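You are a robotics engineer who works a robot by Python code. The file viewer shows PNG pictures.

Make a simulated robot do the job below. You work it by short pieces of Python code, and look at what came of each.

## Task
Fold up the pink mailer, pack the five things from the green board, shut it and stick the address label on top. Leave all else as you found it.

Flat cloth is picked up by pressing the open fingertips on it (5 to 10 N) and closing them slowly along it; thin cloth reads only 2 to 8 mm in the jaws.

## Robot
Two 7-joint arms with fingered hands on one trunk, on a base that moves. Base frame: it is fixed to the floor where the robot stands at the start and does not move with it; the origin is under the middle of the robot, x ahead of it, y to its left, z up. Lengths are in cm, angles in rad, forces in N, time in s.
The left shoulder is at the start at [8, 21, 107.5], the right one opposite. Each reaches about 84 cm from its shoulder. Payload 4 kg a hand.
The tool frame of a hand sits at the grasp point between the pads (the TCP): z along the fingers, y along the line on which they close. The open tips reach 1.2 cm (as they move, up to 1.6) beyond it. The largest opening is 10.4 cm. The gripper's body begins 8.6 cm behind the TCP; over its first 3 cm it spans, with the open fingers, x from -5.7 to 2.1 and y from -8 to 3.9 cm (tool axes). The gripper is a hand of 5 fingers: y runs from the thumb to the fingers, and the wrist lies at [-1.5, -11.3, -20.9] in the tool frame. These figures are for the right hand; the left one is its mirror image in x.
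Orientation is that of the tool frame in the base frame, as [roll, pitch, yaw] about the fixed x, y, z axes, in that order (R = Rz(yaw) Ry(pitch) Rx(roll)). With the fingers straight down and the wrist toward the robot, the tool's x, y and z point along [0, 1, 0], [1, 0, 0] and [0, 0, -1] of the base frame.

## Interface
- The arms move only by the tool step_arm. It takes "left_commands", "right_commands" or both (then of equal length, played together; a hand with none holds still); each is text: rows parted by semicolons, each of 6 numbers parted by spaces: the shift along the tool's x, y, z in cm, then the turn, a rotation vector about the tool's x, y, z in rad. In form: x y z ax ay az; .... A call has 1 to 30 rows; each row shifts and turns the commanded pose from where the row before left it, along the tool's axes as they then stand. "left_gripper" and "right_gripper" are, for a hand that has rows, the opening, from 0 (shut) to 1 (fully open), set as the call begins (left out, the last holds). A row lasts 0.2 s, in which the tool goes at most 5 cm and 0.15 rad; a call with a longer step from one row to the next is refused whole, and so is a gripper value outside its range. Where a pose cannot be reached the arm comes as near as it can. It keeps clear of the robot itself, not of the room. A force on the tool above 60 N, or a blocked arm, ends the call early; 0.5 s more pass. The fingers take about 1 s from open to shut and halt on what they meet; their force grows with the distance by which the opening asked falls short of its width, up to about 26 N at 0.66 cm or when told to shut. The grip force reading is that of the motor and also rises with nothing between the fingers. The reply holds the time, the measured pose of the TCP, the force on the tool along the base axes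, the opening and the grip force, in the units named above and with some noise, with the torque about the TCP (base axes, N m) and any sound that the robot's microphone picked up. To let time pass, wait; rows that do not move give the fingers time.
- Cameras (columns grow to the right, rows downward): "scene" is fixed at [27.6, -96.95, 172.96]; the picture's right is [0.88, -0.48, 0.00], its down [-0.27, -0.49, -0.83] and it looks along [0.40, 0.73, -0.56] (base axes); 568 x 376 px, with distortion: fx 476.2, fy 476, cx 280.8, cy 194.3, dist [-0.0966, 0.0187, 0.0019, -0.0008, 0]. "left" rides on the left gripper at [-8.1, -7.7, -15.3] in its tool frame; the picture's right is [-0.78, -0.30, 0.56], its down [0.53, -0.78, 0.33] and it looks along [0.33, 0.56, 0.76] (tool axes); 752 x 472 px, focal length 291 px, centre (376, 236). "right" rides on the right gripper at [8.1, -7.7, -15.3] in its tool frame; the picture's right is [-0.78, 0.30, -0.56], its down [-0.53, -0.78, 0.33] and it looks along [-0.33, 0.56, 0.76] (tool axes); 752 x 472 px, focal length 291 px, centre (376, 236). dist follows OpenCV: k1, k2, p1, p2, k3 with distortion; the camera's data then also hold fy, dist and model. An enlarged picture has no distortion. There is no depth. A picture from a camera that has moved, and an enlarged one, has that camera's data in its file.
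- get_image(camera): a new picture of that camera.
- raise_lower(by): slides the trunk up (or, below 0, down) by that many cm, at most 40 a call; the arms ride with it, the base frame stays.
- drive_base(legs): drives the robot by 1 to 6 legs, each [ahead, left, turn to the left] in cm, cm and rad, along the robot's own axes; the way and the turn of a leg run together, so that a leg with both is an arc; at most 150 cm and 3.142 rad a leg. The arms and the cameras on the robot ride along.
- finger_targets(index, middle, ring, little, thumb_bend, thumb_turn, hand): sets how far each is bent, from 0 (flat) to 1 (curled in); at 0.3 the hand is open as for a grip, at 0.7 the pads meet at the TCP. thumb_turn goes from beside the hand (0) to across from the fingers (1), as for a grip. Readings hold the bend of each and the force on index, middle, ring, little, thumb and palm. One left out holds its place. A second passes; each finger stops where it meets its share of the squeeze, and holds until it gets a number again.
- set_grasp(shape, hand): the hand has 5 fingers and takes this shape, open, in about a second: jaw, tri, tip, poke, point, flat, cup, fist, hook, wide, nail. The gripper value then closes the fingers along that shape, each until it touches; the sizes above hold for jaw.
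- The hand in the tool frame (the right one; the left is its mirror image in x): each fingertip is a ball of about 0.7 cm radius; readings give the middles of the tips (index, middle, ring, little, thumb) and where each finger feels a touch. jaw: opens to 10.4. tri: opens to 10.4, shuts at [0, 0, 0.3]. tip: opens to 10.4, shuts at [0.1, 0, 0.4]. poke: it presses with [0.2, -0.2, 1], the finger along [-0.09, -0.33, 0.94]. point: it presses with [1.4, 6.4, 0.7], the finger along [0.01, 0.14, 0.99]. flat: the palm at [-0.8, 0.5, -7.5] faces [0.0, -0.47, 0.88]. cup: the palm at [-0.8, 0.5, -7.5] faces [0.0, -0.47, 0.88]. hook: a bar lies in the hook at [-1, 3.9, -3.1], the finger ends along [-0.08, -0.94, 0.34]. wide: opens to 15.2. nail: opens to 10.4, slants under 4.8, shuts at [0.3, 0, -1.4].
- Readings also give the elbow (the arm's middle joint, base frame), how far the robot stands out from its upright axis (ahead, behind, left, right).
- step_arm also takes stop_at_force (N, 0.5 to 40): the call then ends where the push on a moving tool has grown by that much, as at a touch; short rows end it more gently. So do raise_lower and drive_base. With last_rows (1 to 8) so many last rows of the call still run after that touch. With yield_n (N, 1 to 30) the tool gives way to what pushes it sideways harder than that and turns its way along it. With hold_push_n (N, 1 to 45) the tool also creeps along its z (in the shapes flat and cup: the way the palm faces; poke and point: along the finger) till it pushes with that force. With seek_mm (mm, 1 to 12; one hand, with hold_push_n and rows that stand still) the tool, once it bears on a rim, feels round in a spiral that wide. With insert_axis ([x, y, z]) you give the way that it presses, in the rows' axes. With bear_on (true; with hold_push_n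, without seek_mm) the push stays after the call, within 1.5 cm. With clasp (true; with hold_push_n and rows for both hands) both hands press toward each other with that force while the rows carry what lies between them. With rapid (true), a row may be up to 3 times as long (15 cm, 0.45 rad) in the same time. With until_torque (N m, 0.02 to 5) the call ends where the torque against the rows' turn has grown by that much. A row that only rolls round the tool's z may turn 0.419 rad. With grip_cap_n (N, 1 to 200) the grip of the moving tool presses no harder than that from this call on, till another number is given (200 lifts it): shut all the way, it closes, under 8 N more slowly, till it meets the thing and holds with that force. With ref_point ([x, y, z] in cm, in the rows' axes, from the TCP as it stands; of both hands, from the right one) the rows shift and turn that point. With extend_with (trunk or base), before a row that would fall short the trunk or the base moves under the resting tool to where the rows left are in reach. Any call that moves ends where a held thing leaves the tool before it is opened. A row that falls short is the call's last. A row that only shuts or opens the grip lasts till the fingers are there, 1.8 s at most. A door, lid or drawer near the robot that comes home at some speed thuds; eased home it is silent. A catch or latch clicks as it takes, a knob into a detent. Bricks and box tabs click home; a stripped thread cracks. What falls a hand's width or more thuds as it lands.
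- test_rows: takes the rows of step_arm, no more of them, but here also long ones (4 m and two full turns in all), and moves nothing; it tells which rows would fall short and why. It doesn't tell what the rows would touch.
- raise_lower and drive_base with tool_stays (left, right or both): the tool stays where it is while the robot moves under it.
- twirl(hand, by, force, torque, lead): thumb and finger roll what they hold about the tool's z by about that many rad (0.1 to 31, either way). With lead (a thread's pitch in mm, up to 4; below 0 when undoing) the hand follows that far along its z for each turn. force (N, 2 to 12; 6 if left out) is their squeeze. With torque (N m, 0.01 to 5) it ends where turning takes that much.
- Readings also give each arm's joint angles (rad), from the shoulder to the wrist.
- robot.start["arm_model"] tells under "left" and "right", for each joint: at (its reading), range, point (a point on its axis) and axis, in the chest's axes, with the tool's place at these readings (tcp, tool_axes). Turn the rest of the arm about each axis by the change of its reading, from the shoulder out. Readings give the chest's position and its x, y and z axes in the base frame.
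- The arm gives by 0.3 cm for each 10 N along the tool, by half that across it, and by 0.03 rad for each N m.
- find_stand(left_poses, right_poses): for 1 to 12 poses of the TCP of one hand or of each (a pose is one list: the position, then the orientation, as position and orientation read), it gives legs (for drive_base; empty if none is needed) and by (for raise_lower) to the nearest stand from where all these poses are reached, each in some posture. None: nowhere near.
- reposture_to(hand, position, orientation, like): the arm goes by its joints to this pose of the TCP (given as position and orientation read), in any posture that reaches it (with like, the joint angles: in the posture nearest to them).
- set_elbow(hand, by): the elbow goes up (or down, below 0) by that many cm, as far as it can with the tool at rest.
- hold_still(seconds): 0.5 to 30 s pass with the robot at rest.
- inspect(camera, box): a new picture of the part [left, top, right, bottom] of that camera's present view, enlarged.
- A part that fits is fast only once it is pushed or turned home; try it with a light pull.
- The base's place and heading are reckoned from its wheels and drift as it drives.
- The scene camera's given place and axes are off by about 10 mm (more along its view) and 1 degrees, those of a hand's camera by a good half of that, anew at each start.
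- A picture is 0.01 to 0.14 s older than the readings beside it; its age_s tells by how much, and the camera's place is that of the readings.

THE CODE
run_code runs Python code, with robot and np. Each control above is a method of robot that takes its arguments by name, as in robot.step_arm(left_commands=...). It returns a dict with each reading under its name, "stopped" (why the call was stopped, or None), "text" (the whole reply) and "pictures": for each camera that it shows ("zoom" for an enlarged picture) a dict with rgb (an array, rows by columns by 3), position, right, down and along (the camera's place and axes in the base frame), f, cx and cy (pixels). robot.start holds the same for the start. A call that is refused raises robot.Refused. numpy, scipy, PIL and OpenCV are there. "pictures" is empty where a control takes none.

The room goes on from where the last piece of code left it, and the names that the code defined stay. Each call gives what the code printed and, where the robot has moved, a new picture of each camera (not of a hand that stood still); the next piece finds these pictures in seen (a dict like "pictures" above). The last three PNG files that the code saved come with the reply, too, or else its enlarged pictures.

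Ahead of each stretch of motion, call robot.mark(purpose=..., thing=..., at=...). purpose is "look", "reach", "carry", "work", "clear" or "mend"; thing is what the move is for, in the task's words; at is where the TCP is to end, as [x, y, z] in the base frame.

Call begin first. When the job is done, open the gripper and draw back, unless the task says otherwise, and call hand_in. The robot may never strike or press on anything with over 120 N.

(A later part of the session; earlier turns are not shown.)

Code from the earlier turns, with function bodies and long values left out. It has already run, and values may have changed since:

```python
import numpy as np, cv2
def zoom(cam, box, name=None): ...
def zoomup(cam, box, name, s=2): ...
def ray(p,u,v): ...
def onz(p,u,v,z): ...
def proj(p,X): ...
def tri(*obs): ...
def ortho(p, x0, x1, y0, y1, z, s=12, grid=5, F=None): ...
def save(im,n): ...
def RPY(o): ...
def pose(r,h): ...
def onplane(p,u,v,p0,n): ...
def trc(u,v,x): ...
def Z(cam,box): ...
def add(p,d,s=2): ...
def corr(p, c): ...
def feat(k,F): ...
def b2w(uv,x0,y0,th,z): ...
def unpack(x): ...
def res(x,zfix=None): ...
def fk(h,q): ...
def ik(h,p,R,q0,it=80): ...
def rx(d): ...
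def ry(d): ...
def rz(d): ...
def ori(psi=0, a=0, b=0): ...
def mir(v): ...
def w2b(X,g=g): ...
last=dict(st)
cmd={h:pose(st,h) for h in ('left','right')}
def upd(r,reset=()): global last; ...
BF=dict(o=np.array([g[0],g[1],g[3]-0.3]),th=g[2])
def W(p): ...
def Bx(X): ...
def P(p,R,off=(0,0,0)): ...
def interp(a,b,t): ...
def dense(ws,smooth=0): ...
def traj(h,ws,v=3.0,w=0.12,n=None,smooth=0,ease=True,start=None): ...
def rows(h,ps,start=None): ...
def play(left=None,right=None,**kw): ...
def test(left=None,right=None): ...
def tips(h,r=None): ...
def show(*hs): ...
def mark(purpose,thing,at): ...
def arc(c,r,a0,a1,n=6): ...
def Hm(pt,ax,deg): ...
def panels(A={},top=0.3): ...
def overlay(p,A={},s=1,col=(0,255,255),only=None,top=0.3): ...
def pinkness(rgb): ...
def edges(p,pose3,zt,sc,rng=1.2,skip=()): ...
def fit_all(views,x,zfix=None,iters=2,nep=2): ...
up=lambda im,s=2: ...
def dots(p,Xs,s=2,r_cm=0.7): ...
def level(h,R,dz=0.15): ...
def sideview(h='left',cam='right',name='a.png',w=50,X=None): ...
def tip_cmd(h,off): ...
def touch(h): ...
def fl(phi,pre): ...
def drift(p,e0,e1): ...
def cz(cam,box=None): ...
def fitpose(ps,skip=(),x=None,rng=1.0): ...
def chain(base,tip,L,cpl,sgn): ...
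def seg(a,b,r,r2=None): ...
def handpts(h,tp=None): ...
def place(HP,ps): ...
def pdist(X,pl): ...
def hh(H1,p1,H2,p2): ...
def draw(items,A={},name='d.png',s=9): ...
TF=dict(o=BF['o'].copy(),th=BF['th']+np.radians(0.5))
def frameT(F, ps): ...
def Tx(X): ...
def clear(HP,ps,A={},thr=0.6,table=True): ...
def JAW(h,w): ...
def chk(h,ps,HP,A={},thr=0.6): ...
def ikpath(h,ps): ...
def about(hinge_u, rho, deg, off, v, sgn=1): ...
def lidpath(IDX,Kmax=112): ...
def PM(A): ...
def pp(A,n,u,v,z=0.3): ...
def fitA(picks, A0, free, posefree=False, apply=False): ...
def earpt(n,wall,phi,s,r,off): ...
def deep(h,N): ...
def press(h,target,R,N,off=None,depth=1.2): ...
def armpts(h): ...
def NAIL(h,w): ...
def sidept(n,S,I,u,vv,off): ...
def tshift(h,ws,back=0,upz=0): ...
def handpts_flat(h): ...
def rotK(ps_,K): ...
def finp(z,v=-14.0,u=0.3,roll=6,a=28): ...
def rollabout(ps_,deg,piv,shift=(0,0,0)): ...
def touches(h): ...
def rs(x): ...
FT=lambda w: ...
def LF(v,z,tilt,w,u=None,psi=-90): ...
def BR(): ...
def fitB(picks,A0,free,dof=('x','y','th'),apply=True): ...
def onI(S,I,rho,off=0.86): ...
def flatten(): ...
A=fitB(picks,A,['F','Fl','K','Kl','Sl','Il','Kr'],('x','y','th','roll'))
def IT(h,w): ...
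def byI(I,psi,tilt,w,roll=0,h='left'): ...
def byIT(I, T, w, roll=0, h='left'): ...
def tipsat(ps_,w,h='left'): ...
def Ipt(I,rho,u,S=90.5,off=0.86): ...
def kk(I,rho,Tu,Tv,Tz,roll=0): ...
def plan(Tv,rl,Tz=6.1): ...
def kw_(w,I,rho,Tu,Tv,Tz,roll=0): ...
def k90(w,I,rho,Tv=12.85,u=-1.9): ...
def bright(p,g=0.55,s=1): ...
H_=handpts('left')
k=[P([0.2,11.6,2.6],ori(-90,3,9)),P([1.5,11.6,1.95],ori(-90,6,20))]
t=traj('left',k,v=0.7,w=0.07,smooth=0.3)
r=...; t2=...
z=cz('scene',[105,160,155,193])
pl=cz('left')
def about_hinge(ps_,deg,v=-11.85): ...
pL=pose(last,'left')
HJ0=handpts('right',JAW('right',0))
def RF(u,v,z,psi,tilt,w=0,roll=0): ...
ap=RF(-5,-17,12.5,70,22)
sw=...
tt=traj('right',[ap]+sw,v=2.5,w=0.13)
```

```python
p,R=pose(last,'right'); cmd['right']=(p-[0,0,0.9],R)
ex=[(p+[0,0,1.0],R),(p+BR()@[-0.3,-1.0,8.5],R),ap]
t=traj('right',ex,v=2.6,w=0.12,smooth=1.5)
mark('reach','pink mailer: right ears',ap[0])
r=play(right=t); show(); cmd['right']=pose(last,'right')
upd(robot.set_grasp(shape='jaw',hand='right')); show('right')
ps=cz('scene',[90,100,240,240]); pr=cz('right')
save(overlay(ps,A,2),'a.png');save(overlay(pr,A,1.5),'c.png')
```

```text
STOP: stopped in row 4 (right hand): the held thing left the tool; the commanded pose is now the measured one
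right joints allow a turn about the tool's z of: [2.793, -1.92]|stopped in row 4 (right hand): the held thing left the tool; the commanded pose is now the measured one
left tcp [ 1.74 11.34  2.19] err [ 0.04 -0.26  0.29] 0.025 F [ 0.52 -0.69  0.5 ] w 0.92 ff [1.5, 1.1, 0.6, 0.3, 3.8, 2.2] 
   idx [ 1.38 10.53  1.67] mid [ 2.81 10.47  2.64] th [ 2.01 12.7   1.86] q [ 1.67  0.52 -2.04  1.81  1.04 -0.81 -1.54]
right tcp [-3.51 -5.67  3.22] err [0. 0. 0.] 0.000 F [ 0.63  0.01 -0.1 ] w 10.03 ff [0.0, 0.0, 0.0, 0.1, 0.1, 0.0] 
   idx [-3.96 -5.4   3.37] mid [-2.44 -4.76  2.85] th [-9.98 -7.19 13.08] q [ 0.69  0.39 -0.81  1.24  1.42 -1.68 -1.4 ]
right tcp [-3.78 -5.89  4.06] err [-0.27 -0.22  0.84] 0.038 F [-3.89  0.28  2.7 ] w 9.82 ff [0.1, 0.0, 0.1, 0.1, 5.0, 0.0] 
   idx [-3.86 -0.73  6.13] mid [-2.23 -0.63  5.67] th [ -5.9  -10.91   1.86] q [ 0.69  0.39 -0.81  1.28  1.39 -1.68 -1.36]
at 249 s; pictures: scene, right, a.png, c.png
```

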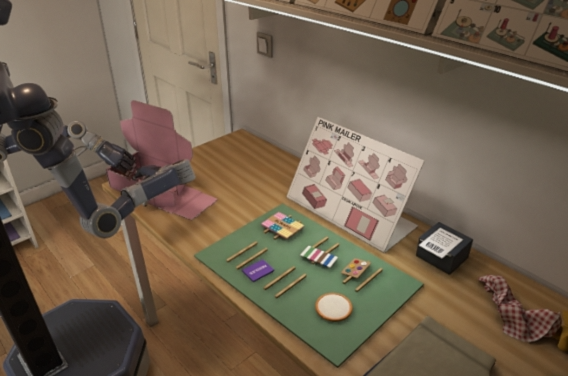

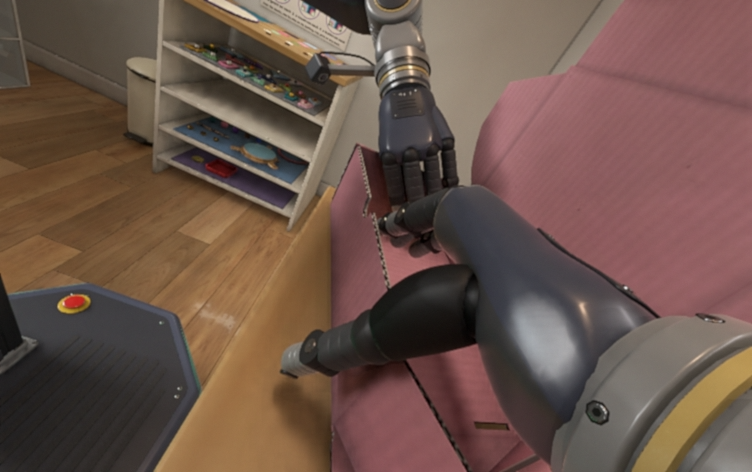

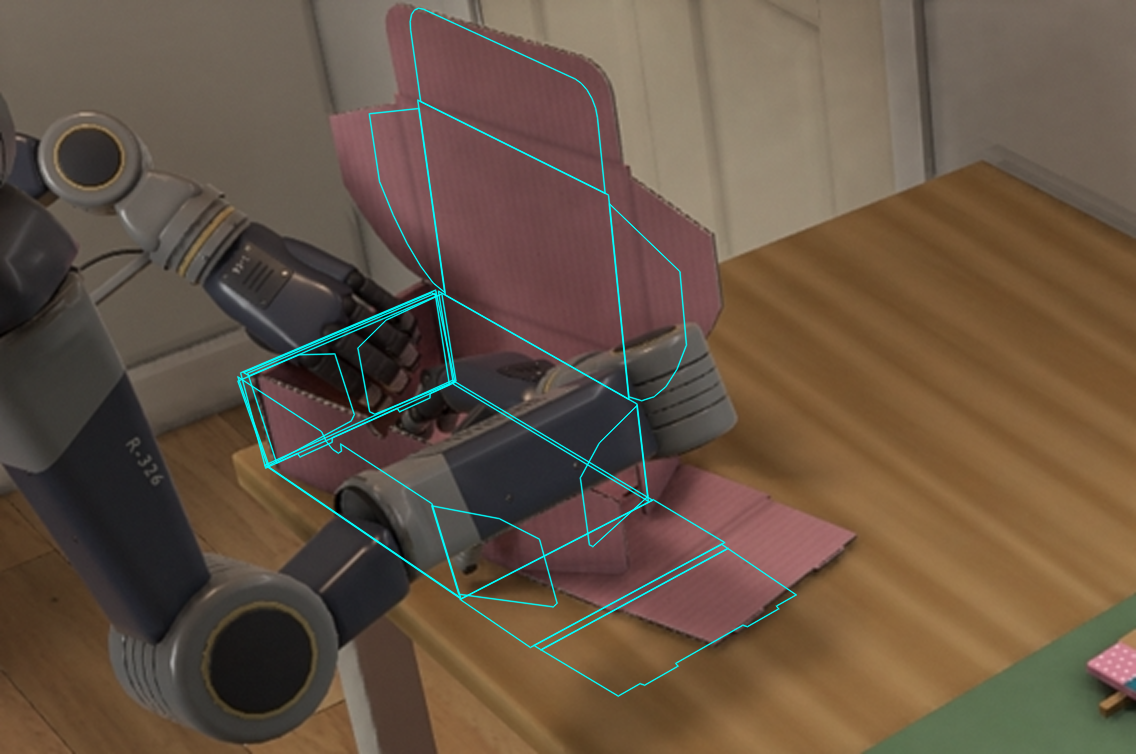

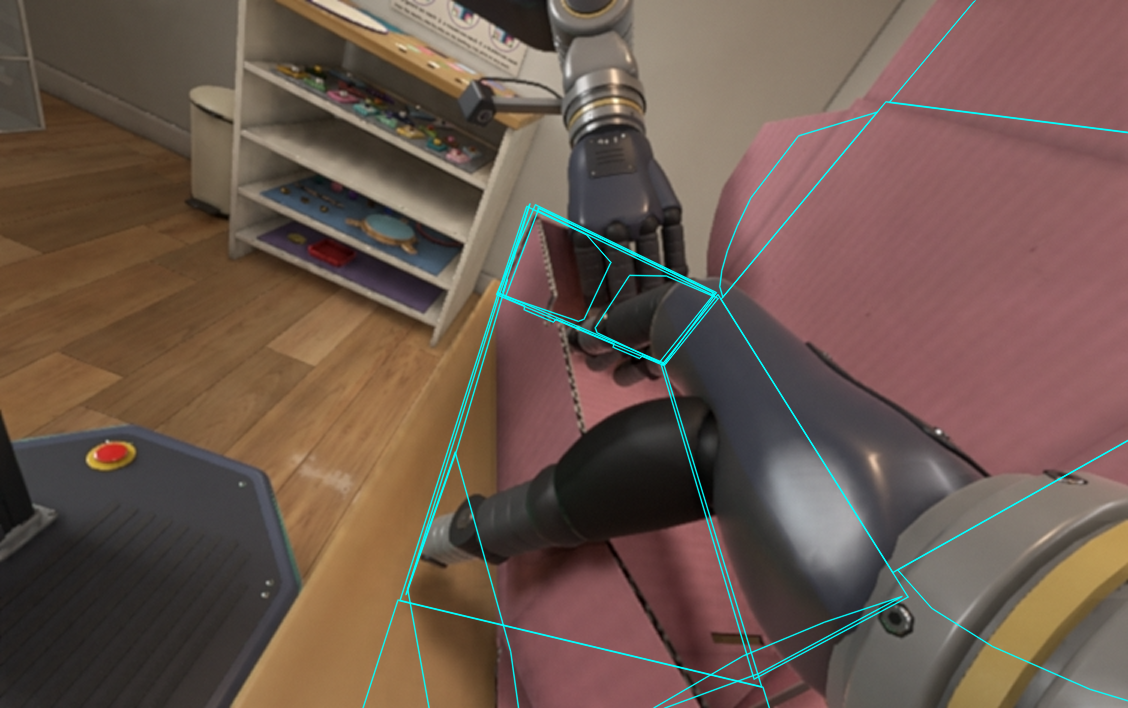

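```python
p,R=cmd['right']
t=traj('right',[(p+[0,0,3.0],R),(p+BR()@[0,-1.0,9.5],R),P([-2.0,-14,15.5],ori(85,24,6))],v=2.4,w=0.12,smooth=1.5)
mark('mend','pink mailer: lift the hand out of the box',t[-1][0])
r=play(right=t); show()
ps=cz('scene',[90,100,240,240]); pr=cz('right'); pl=cz('left')
save(overlay(ps,A,2),'a.png');save(overlay(pl,A,1.5),'b.png');save(overlay(pr,A,1.5),'c.png')
```

```text
STOP: stopped in row 1 (left hand): the held thing left the tool; the commanded pose is now the measured one
right joints allow a turn about the tool's z of: [3.84, -1.92]|stopped in row 1 (left hand): the held thing left the tool; the commanded pose is now the measured one
left tcp [ 1.7  11.62  2.23] err [-0.    0.02  0.33] 0.054 F [0.33 1.37 2.8 ] w 0.84 ff [0.7, 0.1, 0.0, 0.1, 6.2, 5.4] 
   idx [ 1.36 10.92  1.68] mid [ 2.95 10.8   2.46] th [ 1.86 13.4   1.79] q [ 1.67  0.51 -2.03  1.83  0.98 -0.83 -1.48]
right tcp [-3.47 -5.83  3.63] err [0. 0. 0.] 0.000 F [-0.71 -0.93  2.7 ] w 10.41 ff [2.2, 0.1, 0.1, 0.0, 5.0, 0.1] 
   idx [-3.36 -0.43  6.  ] mid [-1.86 -0.34  5.58] th [ -3.09 -11.74   0.72] q [ 0.7   0.38 -0.81  1.28  1.4  -1.67 -1.36]
at 250 s; pictures: scene, right, a.png, b.png, c.png
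```

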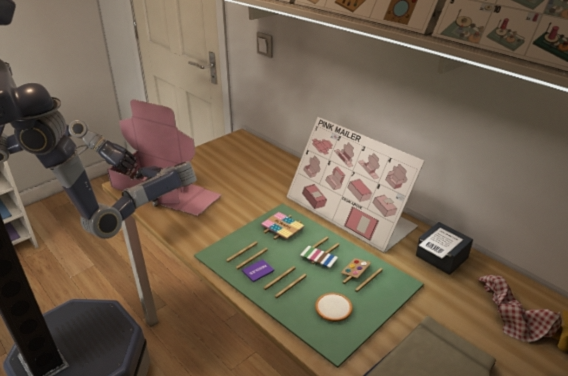

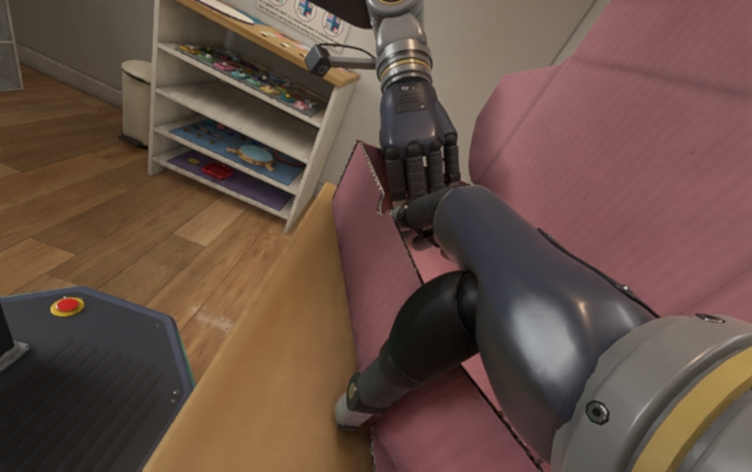

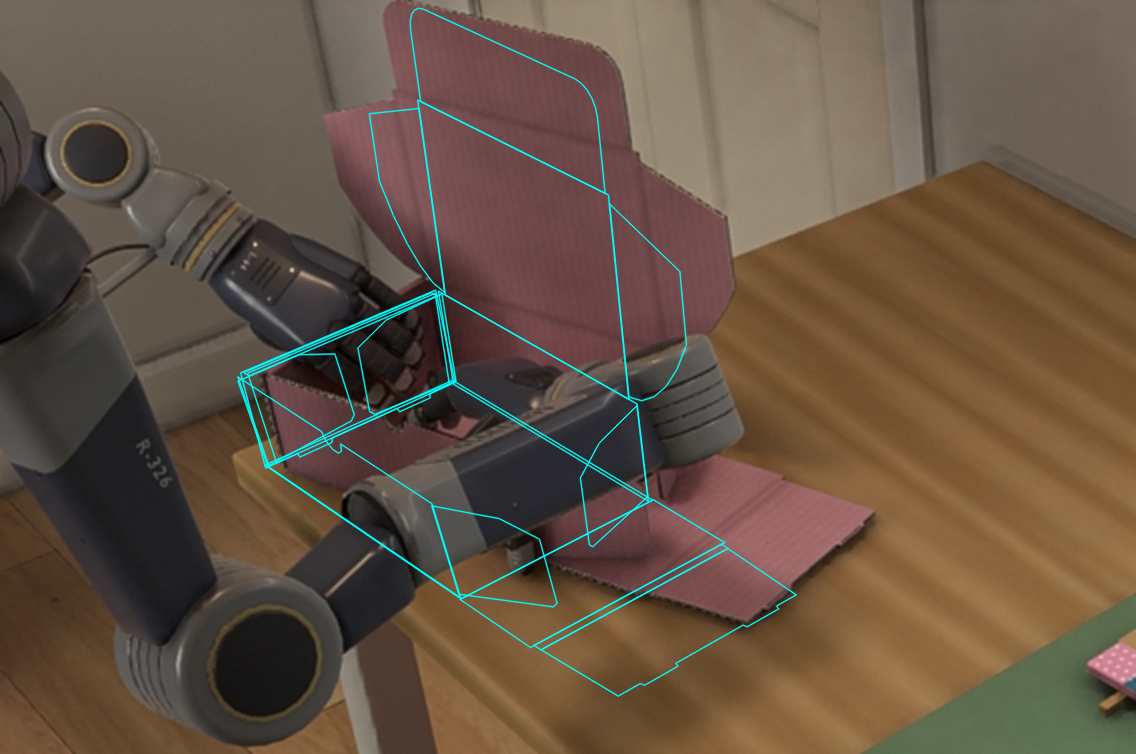

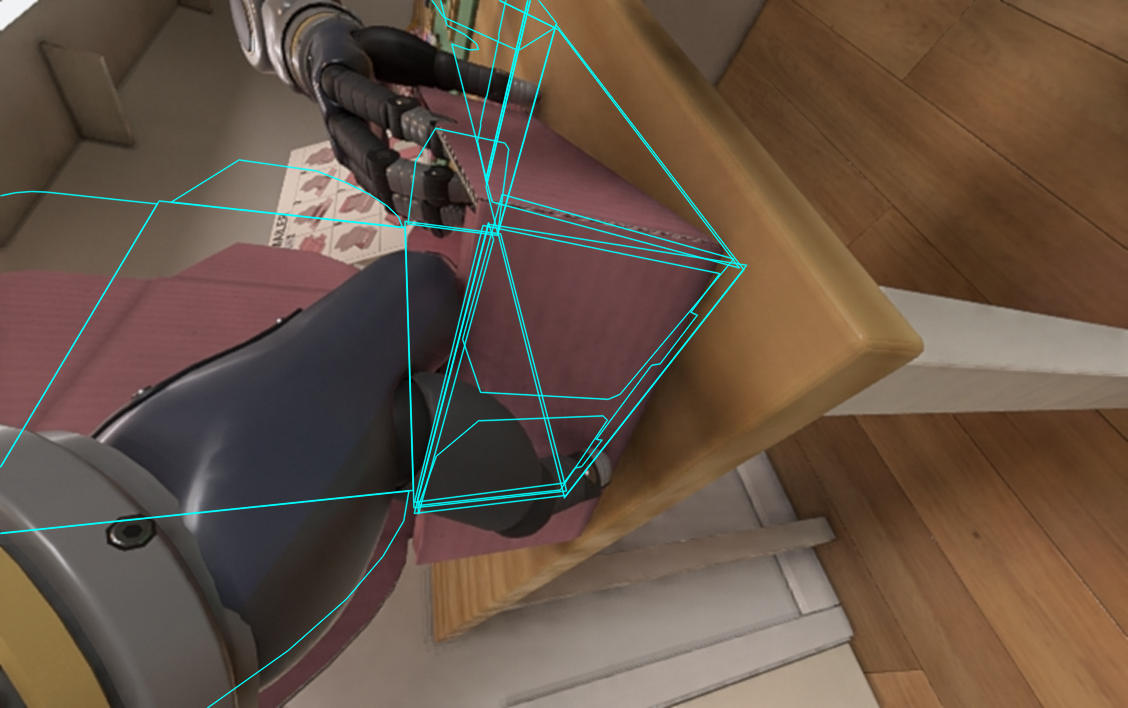

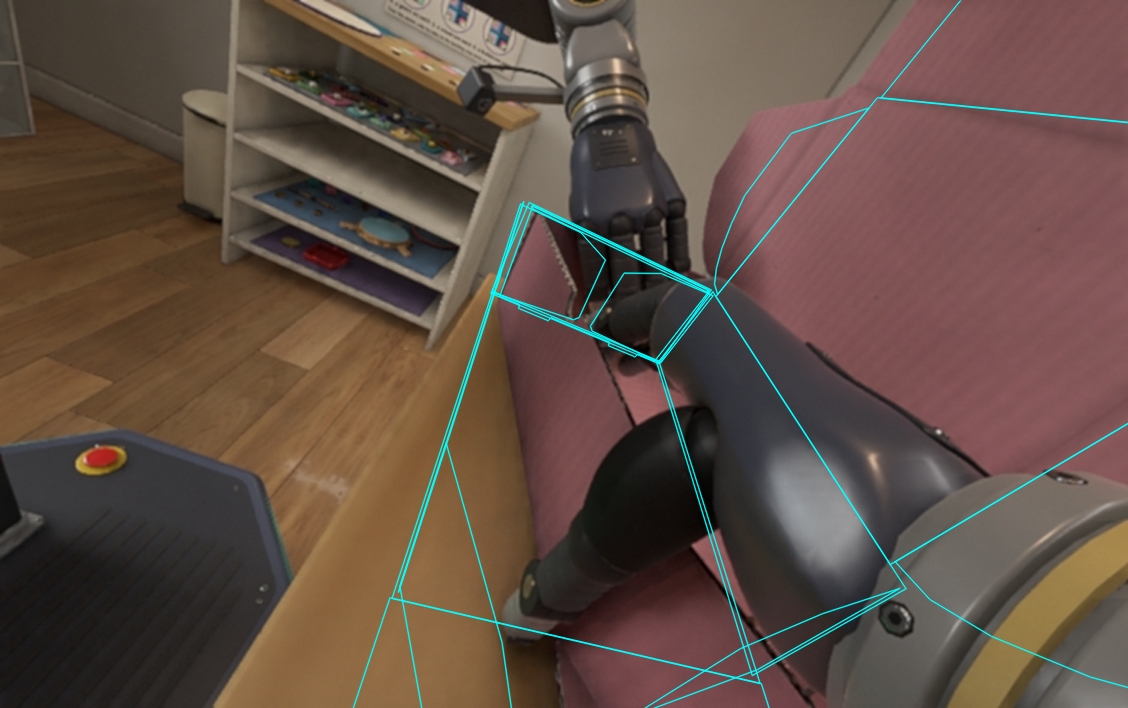

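```python
cmd['left']=pose(last,'left'); cmd['right']=pose(last,'right'); p,R=cmd['right']
t=traj('right',[(p+[0,0,3.0],R),(p+BR()@[0,-0.5,10.5],R)],v=2.2,w=0.12)
mark('mend','pink mailer: lift the hand out of the box',t[-1][0])
r=play(right=t); show()
ps=cz('scene',[90,90,240,240]); pr=cz('right'); pl=cz('left')
save(overlay(ps,A,2),'a.png');save(overlay(pl,A,1.5),'b.png');save(overlay(pr,A,1.5),'c.png')
```

```text
right joints allow a turn about the tool's z of: [2.094, -2.094]
left tcp [ 1.77 11.35  2.46] err [ 0.07 -0.26  0.23] 0.014 F [ 0.35 -0.22  1.4 ] w 0.69 ff [2.3, 0.2, 0.0, 0.1, 2.3, 1.8] 
   idx [ 1.46 10.58  1.84] mid [ 2.84 10.61  2.69] th [ 1.88 12.75  2.12] q [ 1.67  0.52 -2.04  1.83  1.   -0.82 -1.5 ]
right tcp [-3.3  -6.48 14.02] err [ 0.17 -0.15 -0.11] 0.009 F [0.57 0.14 1.  ] w 10.38 ff [0.1, 0.0, 0.0, 0.0, 0.1, 0.1] 
   idx [-3.29 -1.18 16.42] mid [-1.72 -0.99 15.99] th [ -4.08 -11.65  11.3 ] q [ 0.68  0.48 -0.73  1.51  1.5  -1.79 -1.07]
at 251 s; pictures: scene, right, a.png, b.png, c.png
```

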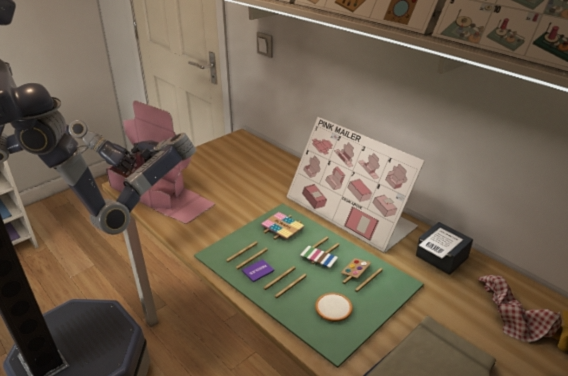

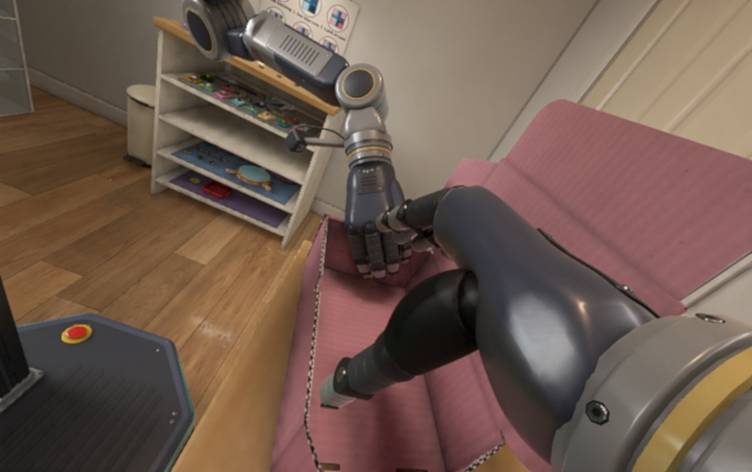

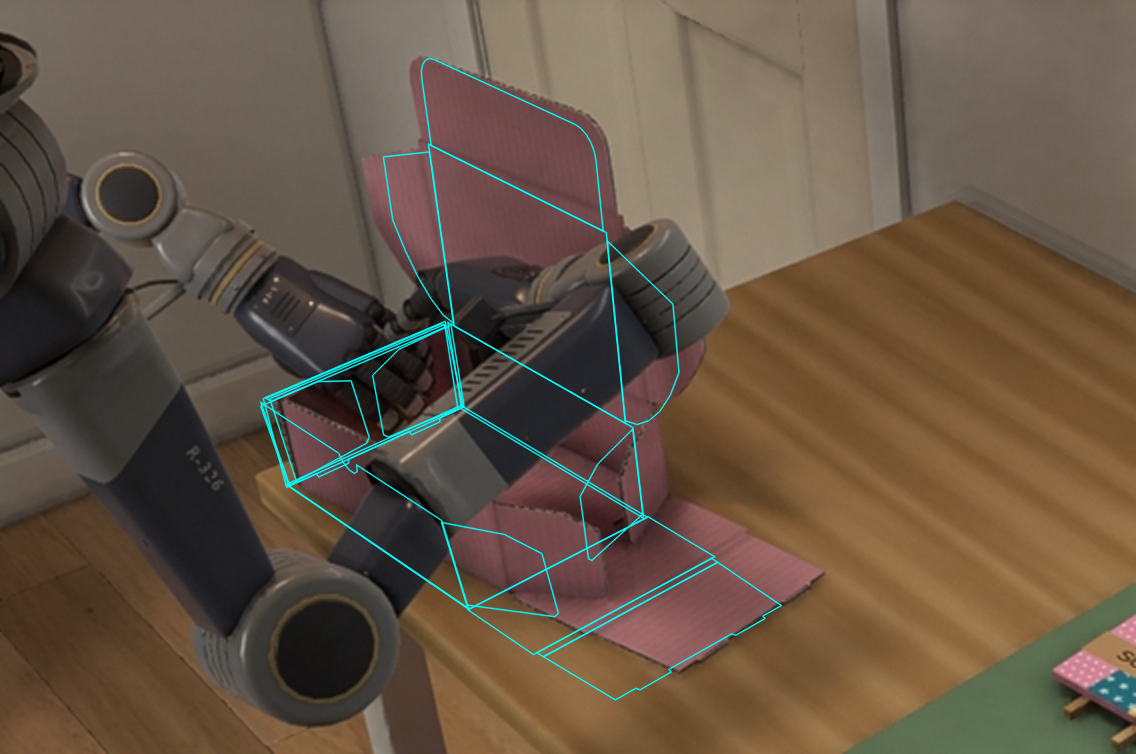

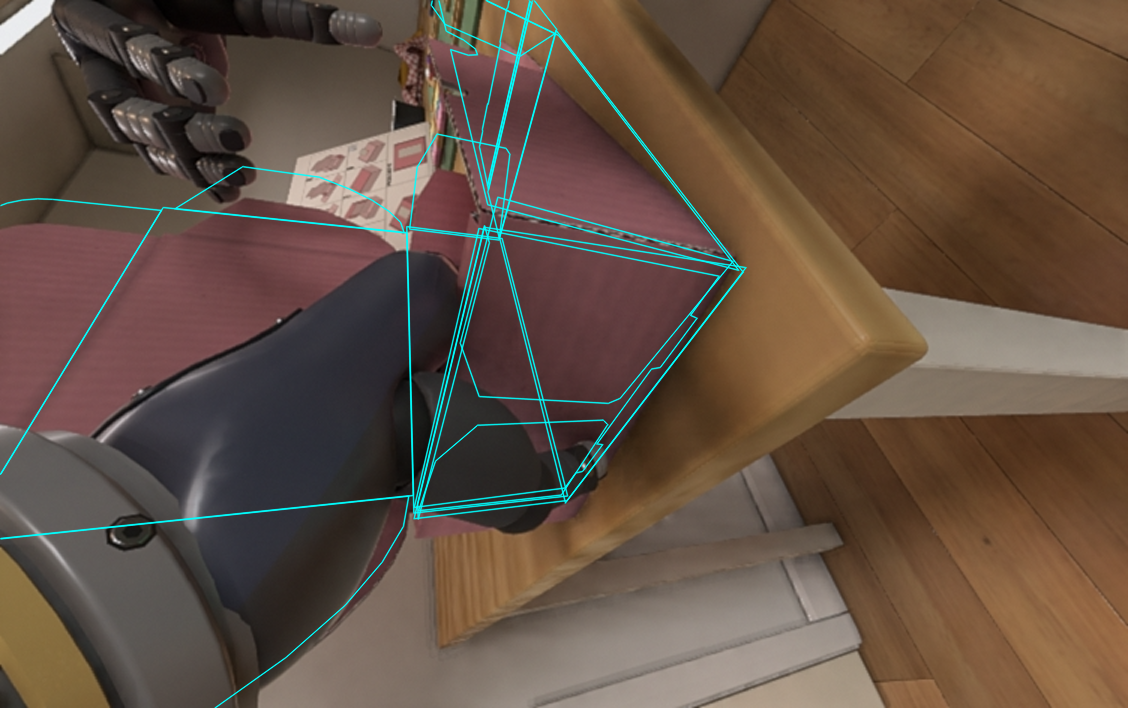

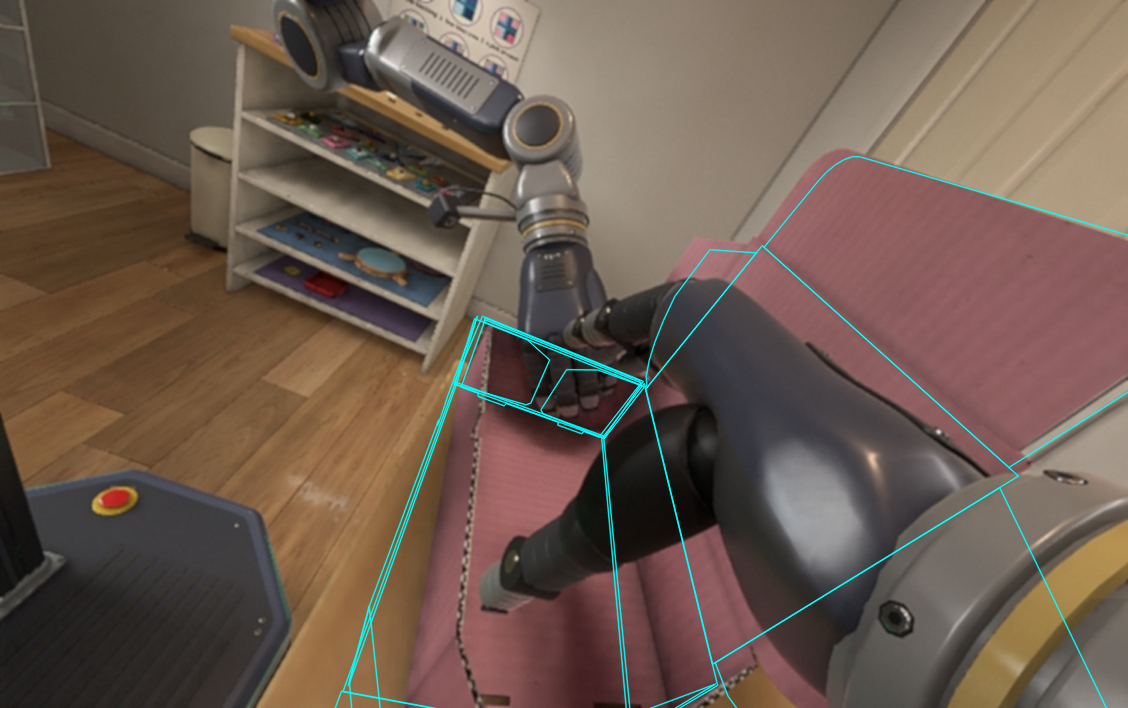

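```python
picks=[(ps,2,'Ir',-7.04,-27.59,679,672),(ps,2,'Ir',7.04,-27.59,824,573),(ps,2,'Sr',7.72,-19.5,747,530),(ps,2,'Sr',7.72,-11.85,668,496),(ps,2,'Fr',-13.48,-18.66,601,541),(ps,2,'Fr',-8.1,-18.6,608,596),(ps,2,'Fr',-14.74,-16.18,563,511),(ps,2,'Kr',8.1,-18.6,632,543),(ps,2,'Dl',27.11,17.44,362,158),(ps,2,'L',30.16,10.7,423,149),(ps,2,'Fl',-15.08,11.55,283,401),
(pr,1.5,'Fr',-15.08,-11.55,459,640),(pr,1.5,'Fl',-15.08,11.55,487,330),(pr,1.5,'Kr',15.08,-11.55,757,655),(pr,1.5,'L',30.16,-10.7,1022,447),(pr,1.5,'Dl',27.11,17.44,695,239),
(pl,1.5,'Sl',-7.72,11.85,731,257),(pl,1.5,'Fl',-15.08,11.55,488,208)]
A=fitB(picks,A,['F','K','Fr','Kr','Dl'],('x','y','th')); print(Tx(BF['o']),np.degrees(BF['th']-TF['th']))
save(overlay(ps,A,2),'a.png');save(overlay(pr,A,1.5),'c.png'); show()
```

```text
{'F': 93.4, 'K': 89.7, 'Fr': 26.9, 'Kr': 64.1, 'Dl': 0.6} {'x': 1.5, 'y': 0.19, 'th': 7.08} res [0.17 0.27 0.18 0.09 0.6  0.28 0.17 0.03 0.08 0.84 0.3  0.29 0.24 0.68 0.72 0.05 0.07 0.46]
[-9.15 13.24  0.  ] 12.014821301707464
left tcp [ 1.65 11.04  2.46] err [ 0.04 -0.27  0.23] 0.014 F [ 0.32 -0.26  1.4 ] w 0.69 ff [2.3, 0.2, 0.0, 0.1, 2.3, 1.8] 
   idx [ 1.24 10.31  1.84] mid [ 2.61 10.18  2.69] th [ 1.93 12.41  2.12] q [ 1.67  0.52 -2.04  1.83  1.   -0.82 -1.5 ]
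right tcp [-5.58 -6.03 14.02] err [ 0.15 -0.17 -0.11] 0.009 F [0.58 0.06 1.  ] w 10.38 ff [0.1, 0.0, 0.0, 0.0, 0.1, 0.1] 
   idx [-4.92 -0.77 16.42] mid [-3.33 -0.78 15.99] th [ -7.   -11.06  11.3 ] q [ 0.68  0.48 -0.73  1.51  1.5  -1.79 -1.07]
at 251 s; pictures: a.png, c.png
```

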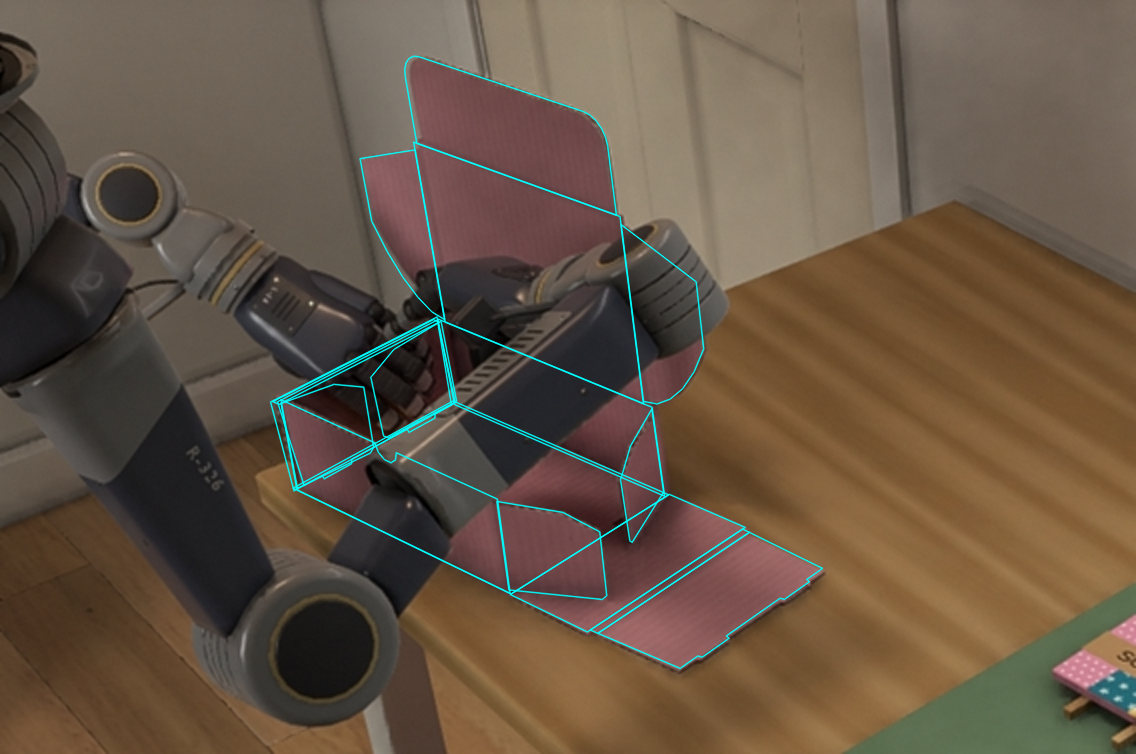

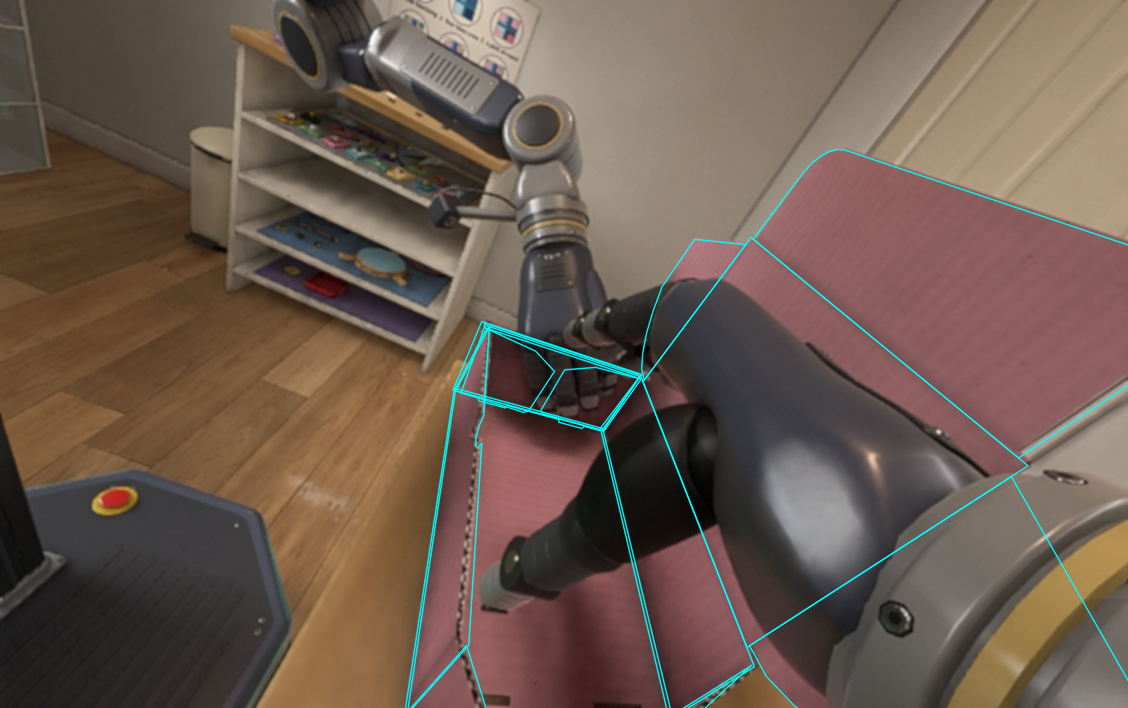

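```python
cmd['right']=pose(last,'right')
ap=RF(-9.5,-19.5,11.0,55,20)
t=traj('right',[RF(-6.5,-12,14.5,72,22),ap],v=2.6,w=0.12,smooth=2); print(len(t))
mark('reach','pink mailer: right ears',ap[0])
r=play(right=t,right_gripper=0.0)
if not r['stopped']: r=play(left=[cmd['left']]*3,left_gripper=0.0,grip_cap_n=12)
show(); print(touches('left'))
ps=cz('scene',[90,90,240,240]); pr=cz('right'); pl=cz('left')
save(overlay(ps,A,2),'a.png');save(overlay(pl,A,1.5),'b.png');save(overlay(pr,A,1.5),'c.png')
```

```text
8
right joints allow a turn about the tool's z of: [2.793, -2.793]
left joints allow a turn about the tool's z of: [4.014, -0.524]
left tcp [ 1.66 11.06  2.45] err [ 0.05 -0.25  0.22] 0.014 F [-0.64 -0.92  1.4 ] w 0.46 ff [6.6, 1.2, 0.1, 0.2, 8.4, 1.9] 
   idx [ 1.32 10.43  1.83] mid [ 2.6  10.3   2.85] th [ 1.98 12.41  2.06] q [ 1.67  0.52 -2.04  1.82  1.   -0.82 -1.5 ]
right tcp [-10.98 -19.55  11.19] err [-0.12 -0.01  0.06] 0.007 F [ 0.87 -0.51 -0.5 ] w 0.99 ff [0.1, 0.1, 0.0, 0.1, 0.0, 0.0] 
   idx [-10.96 -18.46  11.1 ] mid [ -9.35 -19.19  11.08] th [-11.92 -20.69  10.4 ] q [ 1.2   0.14 -0.58  1.85  1.16 -1.93 -1.32]
[array([ 1.3 , 10.88,  1.83]), array([ 2.6 , 10.84,  2.9 ]), None, None, array([ 1.94, 11.86,  2.07])]
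at 255 s; pictures: scene, right, a.png, b.png, c.png
```

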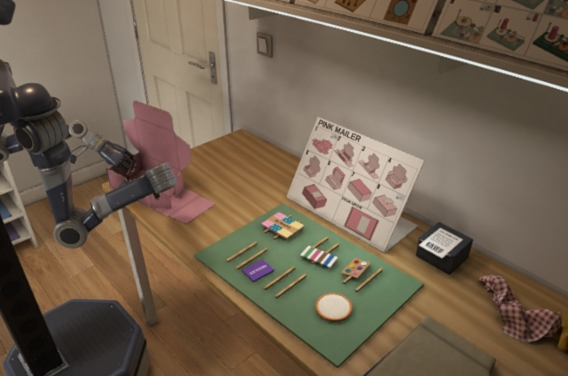

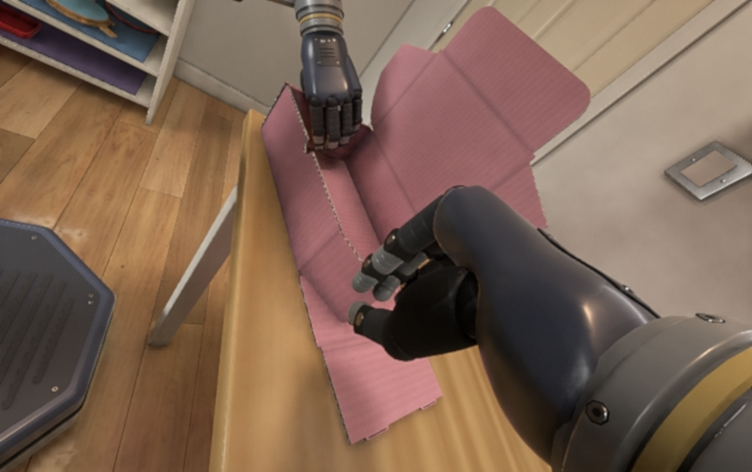

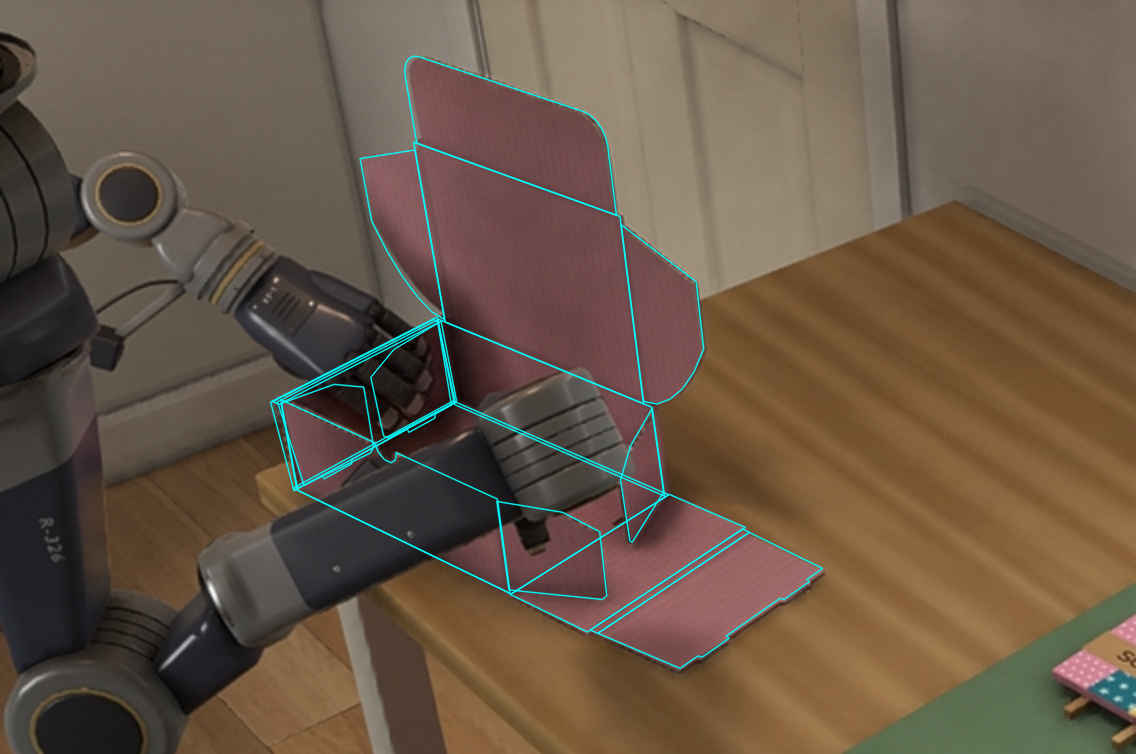

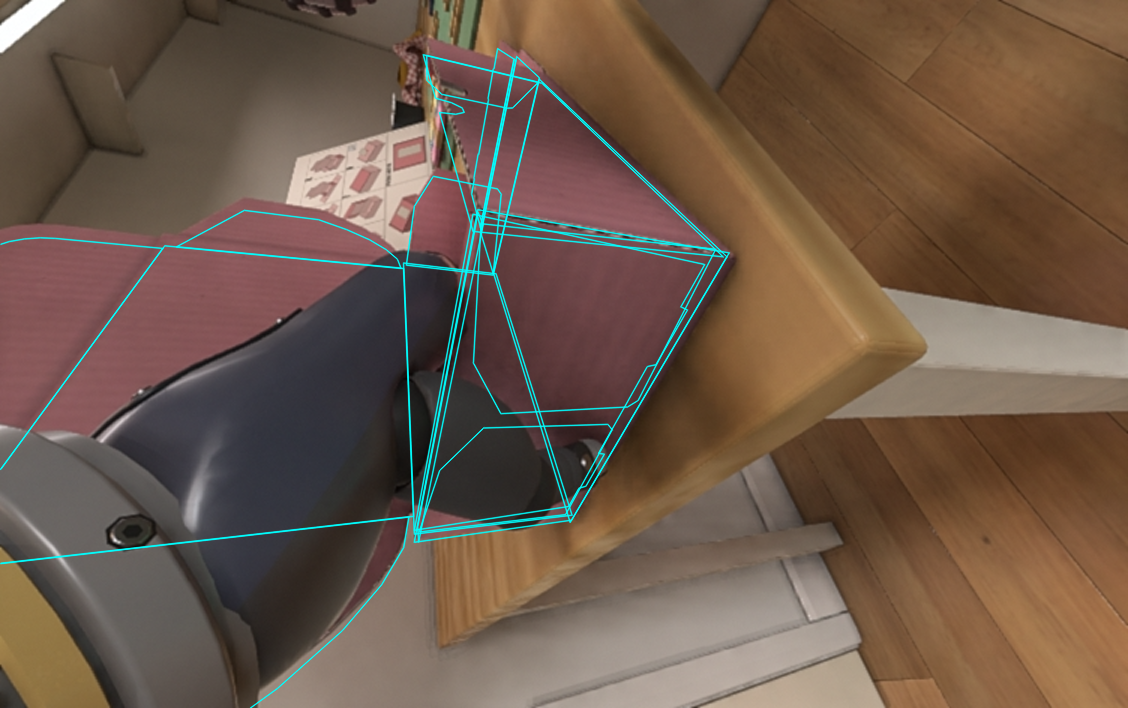

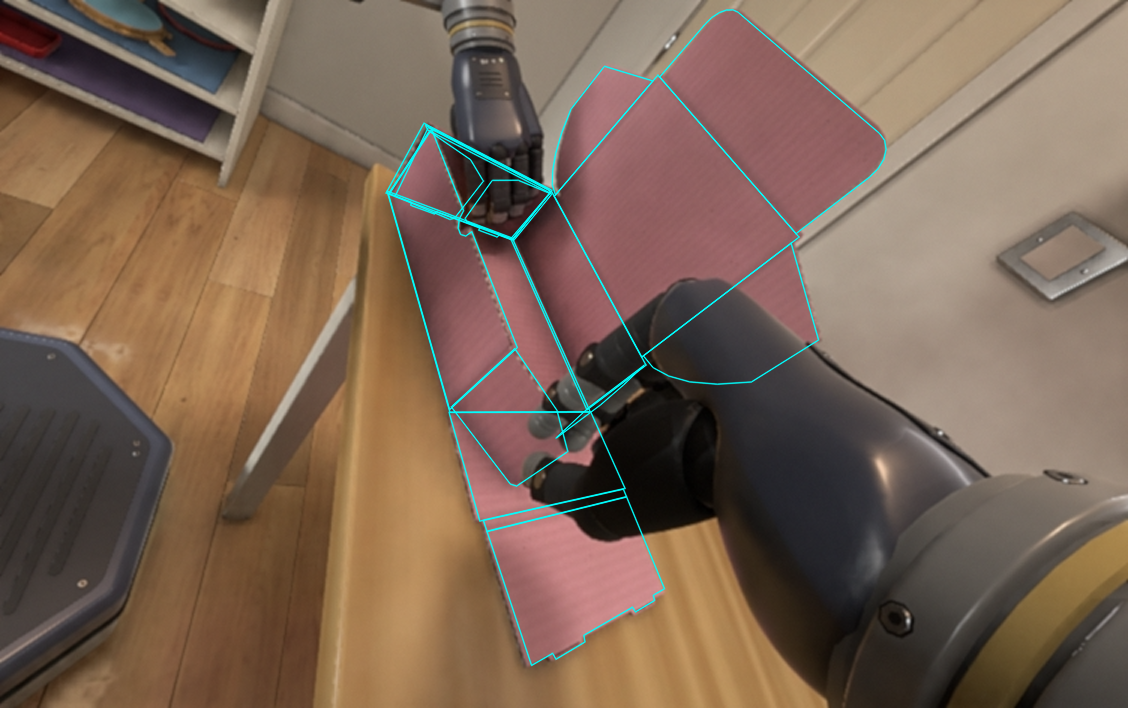

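```python
A['F']=92
pL0=pose(last,'left'); pLc=cmd['left']
sw=[RF(-8.3,-19.3,6.5,54,20),RF(-7.6,-18.6,3.3,52,20),RF(-5.2,-17.0,2.9,58,20),RF(-2.4,-15.1,2.7,74,20),RF(-0.3,-13.1,2.3,88,20)]
for p_,e in zip(sw,(27,27,48,72,92)): print(e,clear(HJ0,p_,dict(A,Fr=e,Kr=max(64,e)),0.5),tipsat(p_,0,'right')[4])
tt=traj('right',sw,v=1.5,w=0.11,smooth=0.8); print(len(tt)); ikpath('right',tt); test(right=tt)
tl=[(pLc[0]-[0,0,0.4*min(1,(i+1)/3)],pLc[1]) for i in range(len(tt))]
mark('work','pink mailer: right ears in',tt[-1][0])
r=play(left=tl,right=tt); show(); print(touches('right'))
A.update(Fr=92,Kr=92)
ps=cz('scene',[90,90,240,240]); pr=cz('right'); pl=cz('left')
save(overlay(ps,A,2),'a.png');save(overlay(pr,A,1.5),'c.png')
```

```text
27 {} [-10.04 -19.82   6.1 ]
27 {} [ -9.35 -19.06   2.9 ]
48 {'Fr-ringtip': 0.5, 'Fr-ring': 0.3, 'Fr-mid': 0.3} [ -6.9  -17.64   2.5 ]
72 {'Fr-ring': -0.1, 'Fr-idx': -0.0, 'Fr-idxtip': 0.3, 'Fr-midtip': -0.0, 'Fr-ringtip': 0.1, 'Fr-mid': -0.4} [ -3.85 -16.18   2.3 ]
92 {'Fr-midtip': -0.0, 'Fr-idx': -0.3, 'Fr-idxtip': 0.1, 'Fr-mid': -0.4, 'Kr-ringtip': 0.0, 'Kr-ring': -0.3, 'Kr-midtip': 0.3, 'Kr-mid': 0.1} [ -1.45 -14.5    1.9 ]
14
right 0.1 0.1 0.2 0.2 0.2 0.3 0.3 0.3 0.3 0.4 0.5 0.5 0.5 0.5 [ 0.86  0.76 -1.27  1.09  1.73 -1.49 -1.7 ]
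right_commands every row is in reach
right fingertips at the last pose, as now bent (base frame): [[59.3, 41.6, 80.2], [60.8, 42.4, 80.4], [62.3, 43.0, 80.8], [63.9, 43.3, 82.0], [60.6, 40.1, 79.8]]
left joints allow a turn about the tool's z of: [4.014, -0.524]|right joints allow a turn about the tool's z of: [3.316, -1.571]
left tcp [ 1.77 11.31  2.25] err [0.16 0.01 0.42] 0.002 F [1.21 2.64 7.1 ] w 0.4 ff [7.6, 0.4, 0.1, 0.0, 14.4, 5.9] 
   idx [ 1.43 10.82  1.76] mid [ 2.56 10.63  2.53] th [ 2.13 12.65  1.77] q [ 1.62  0.57 -2.04  1.83  0.99 -0.77 -1.44]
right tcp [ -1.39 -13.72   2.74] err [0.04 0.15 0.31] 0.008 F [-2.02 -2.49  1.3 ] w 0.01 ff [0.0, 0.6, 5.0, 5.0, 0.0, 0.0] 
   idx [ -1.99 -13.2    2.54] mid [ -0.36 -13.44   2.54] th [ -1.36 -13.82   2.58] q [ 0.7   0.58 -0.79  1.1   1.39 -1.7  -1.71]
[None, array([ -0.44, -10.86,   6.69]), array([  2.04, -13.07,   4.19]), array([  3.09, -13.01,   5.65]), None]
at 258 s; pictures: scene, right, a.png, c.png
```

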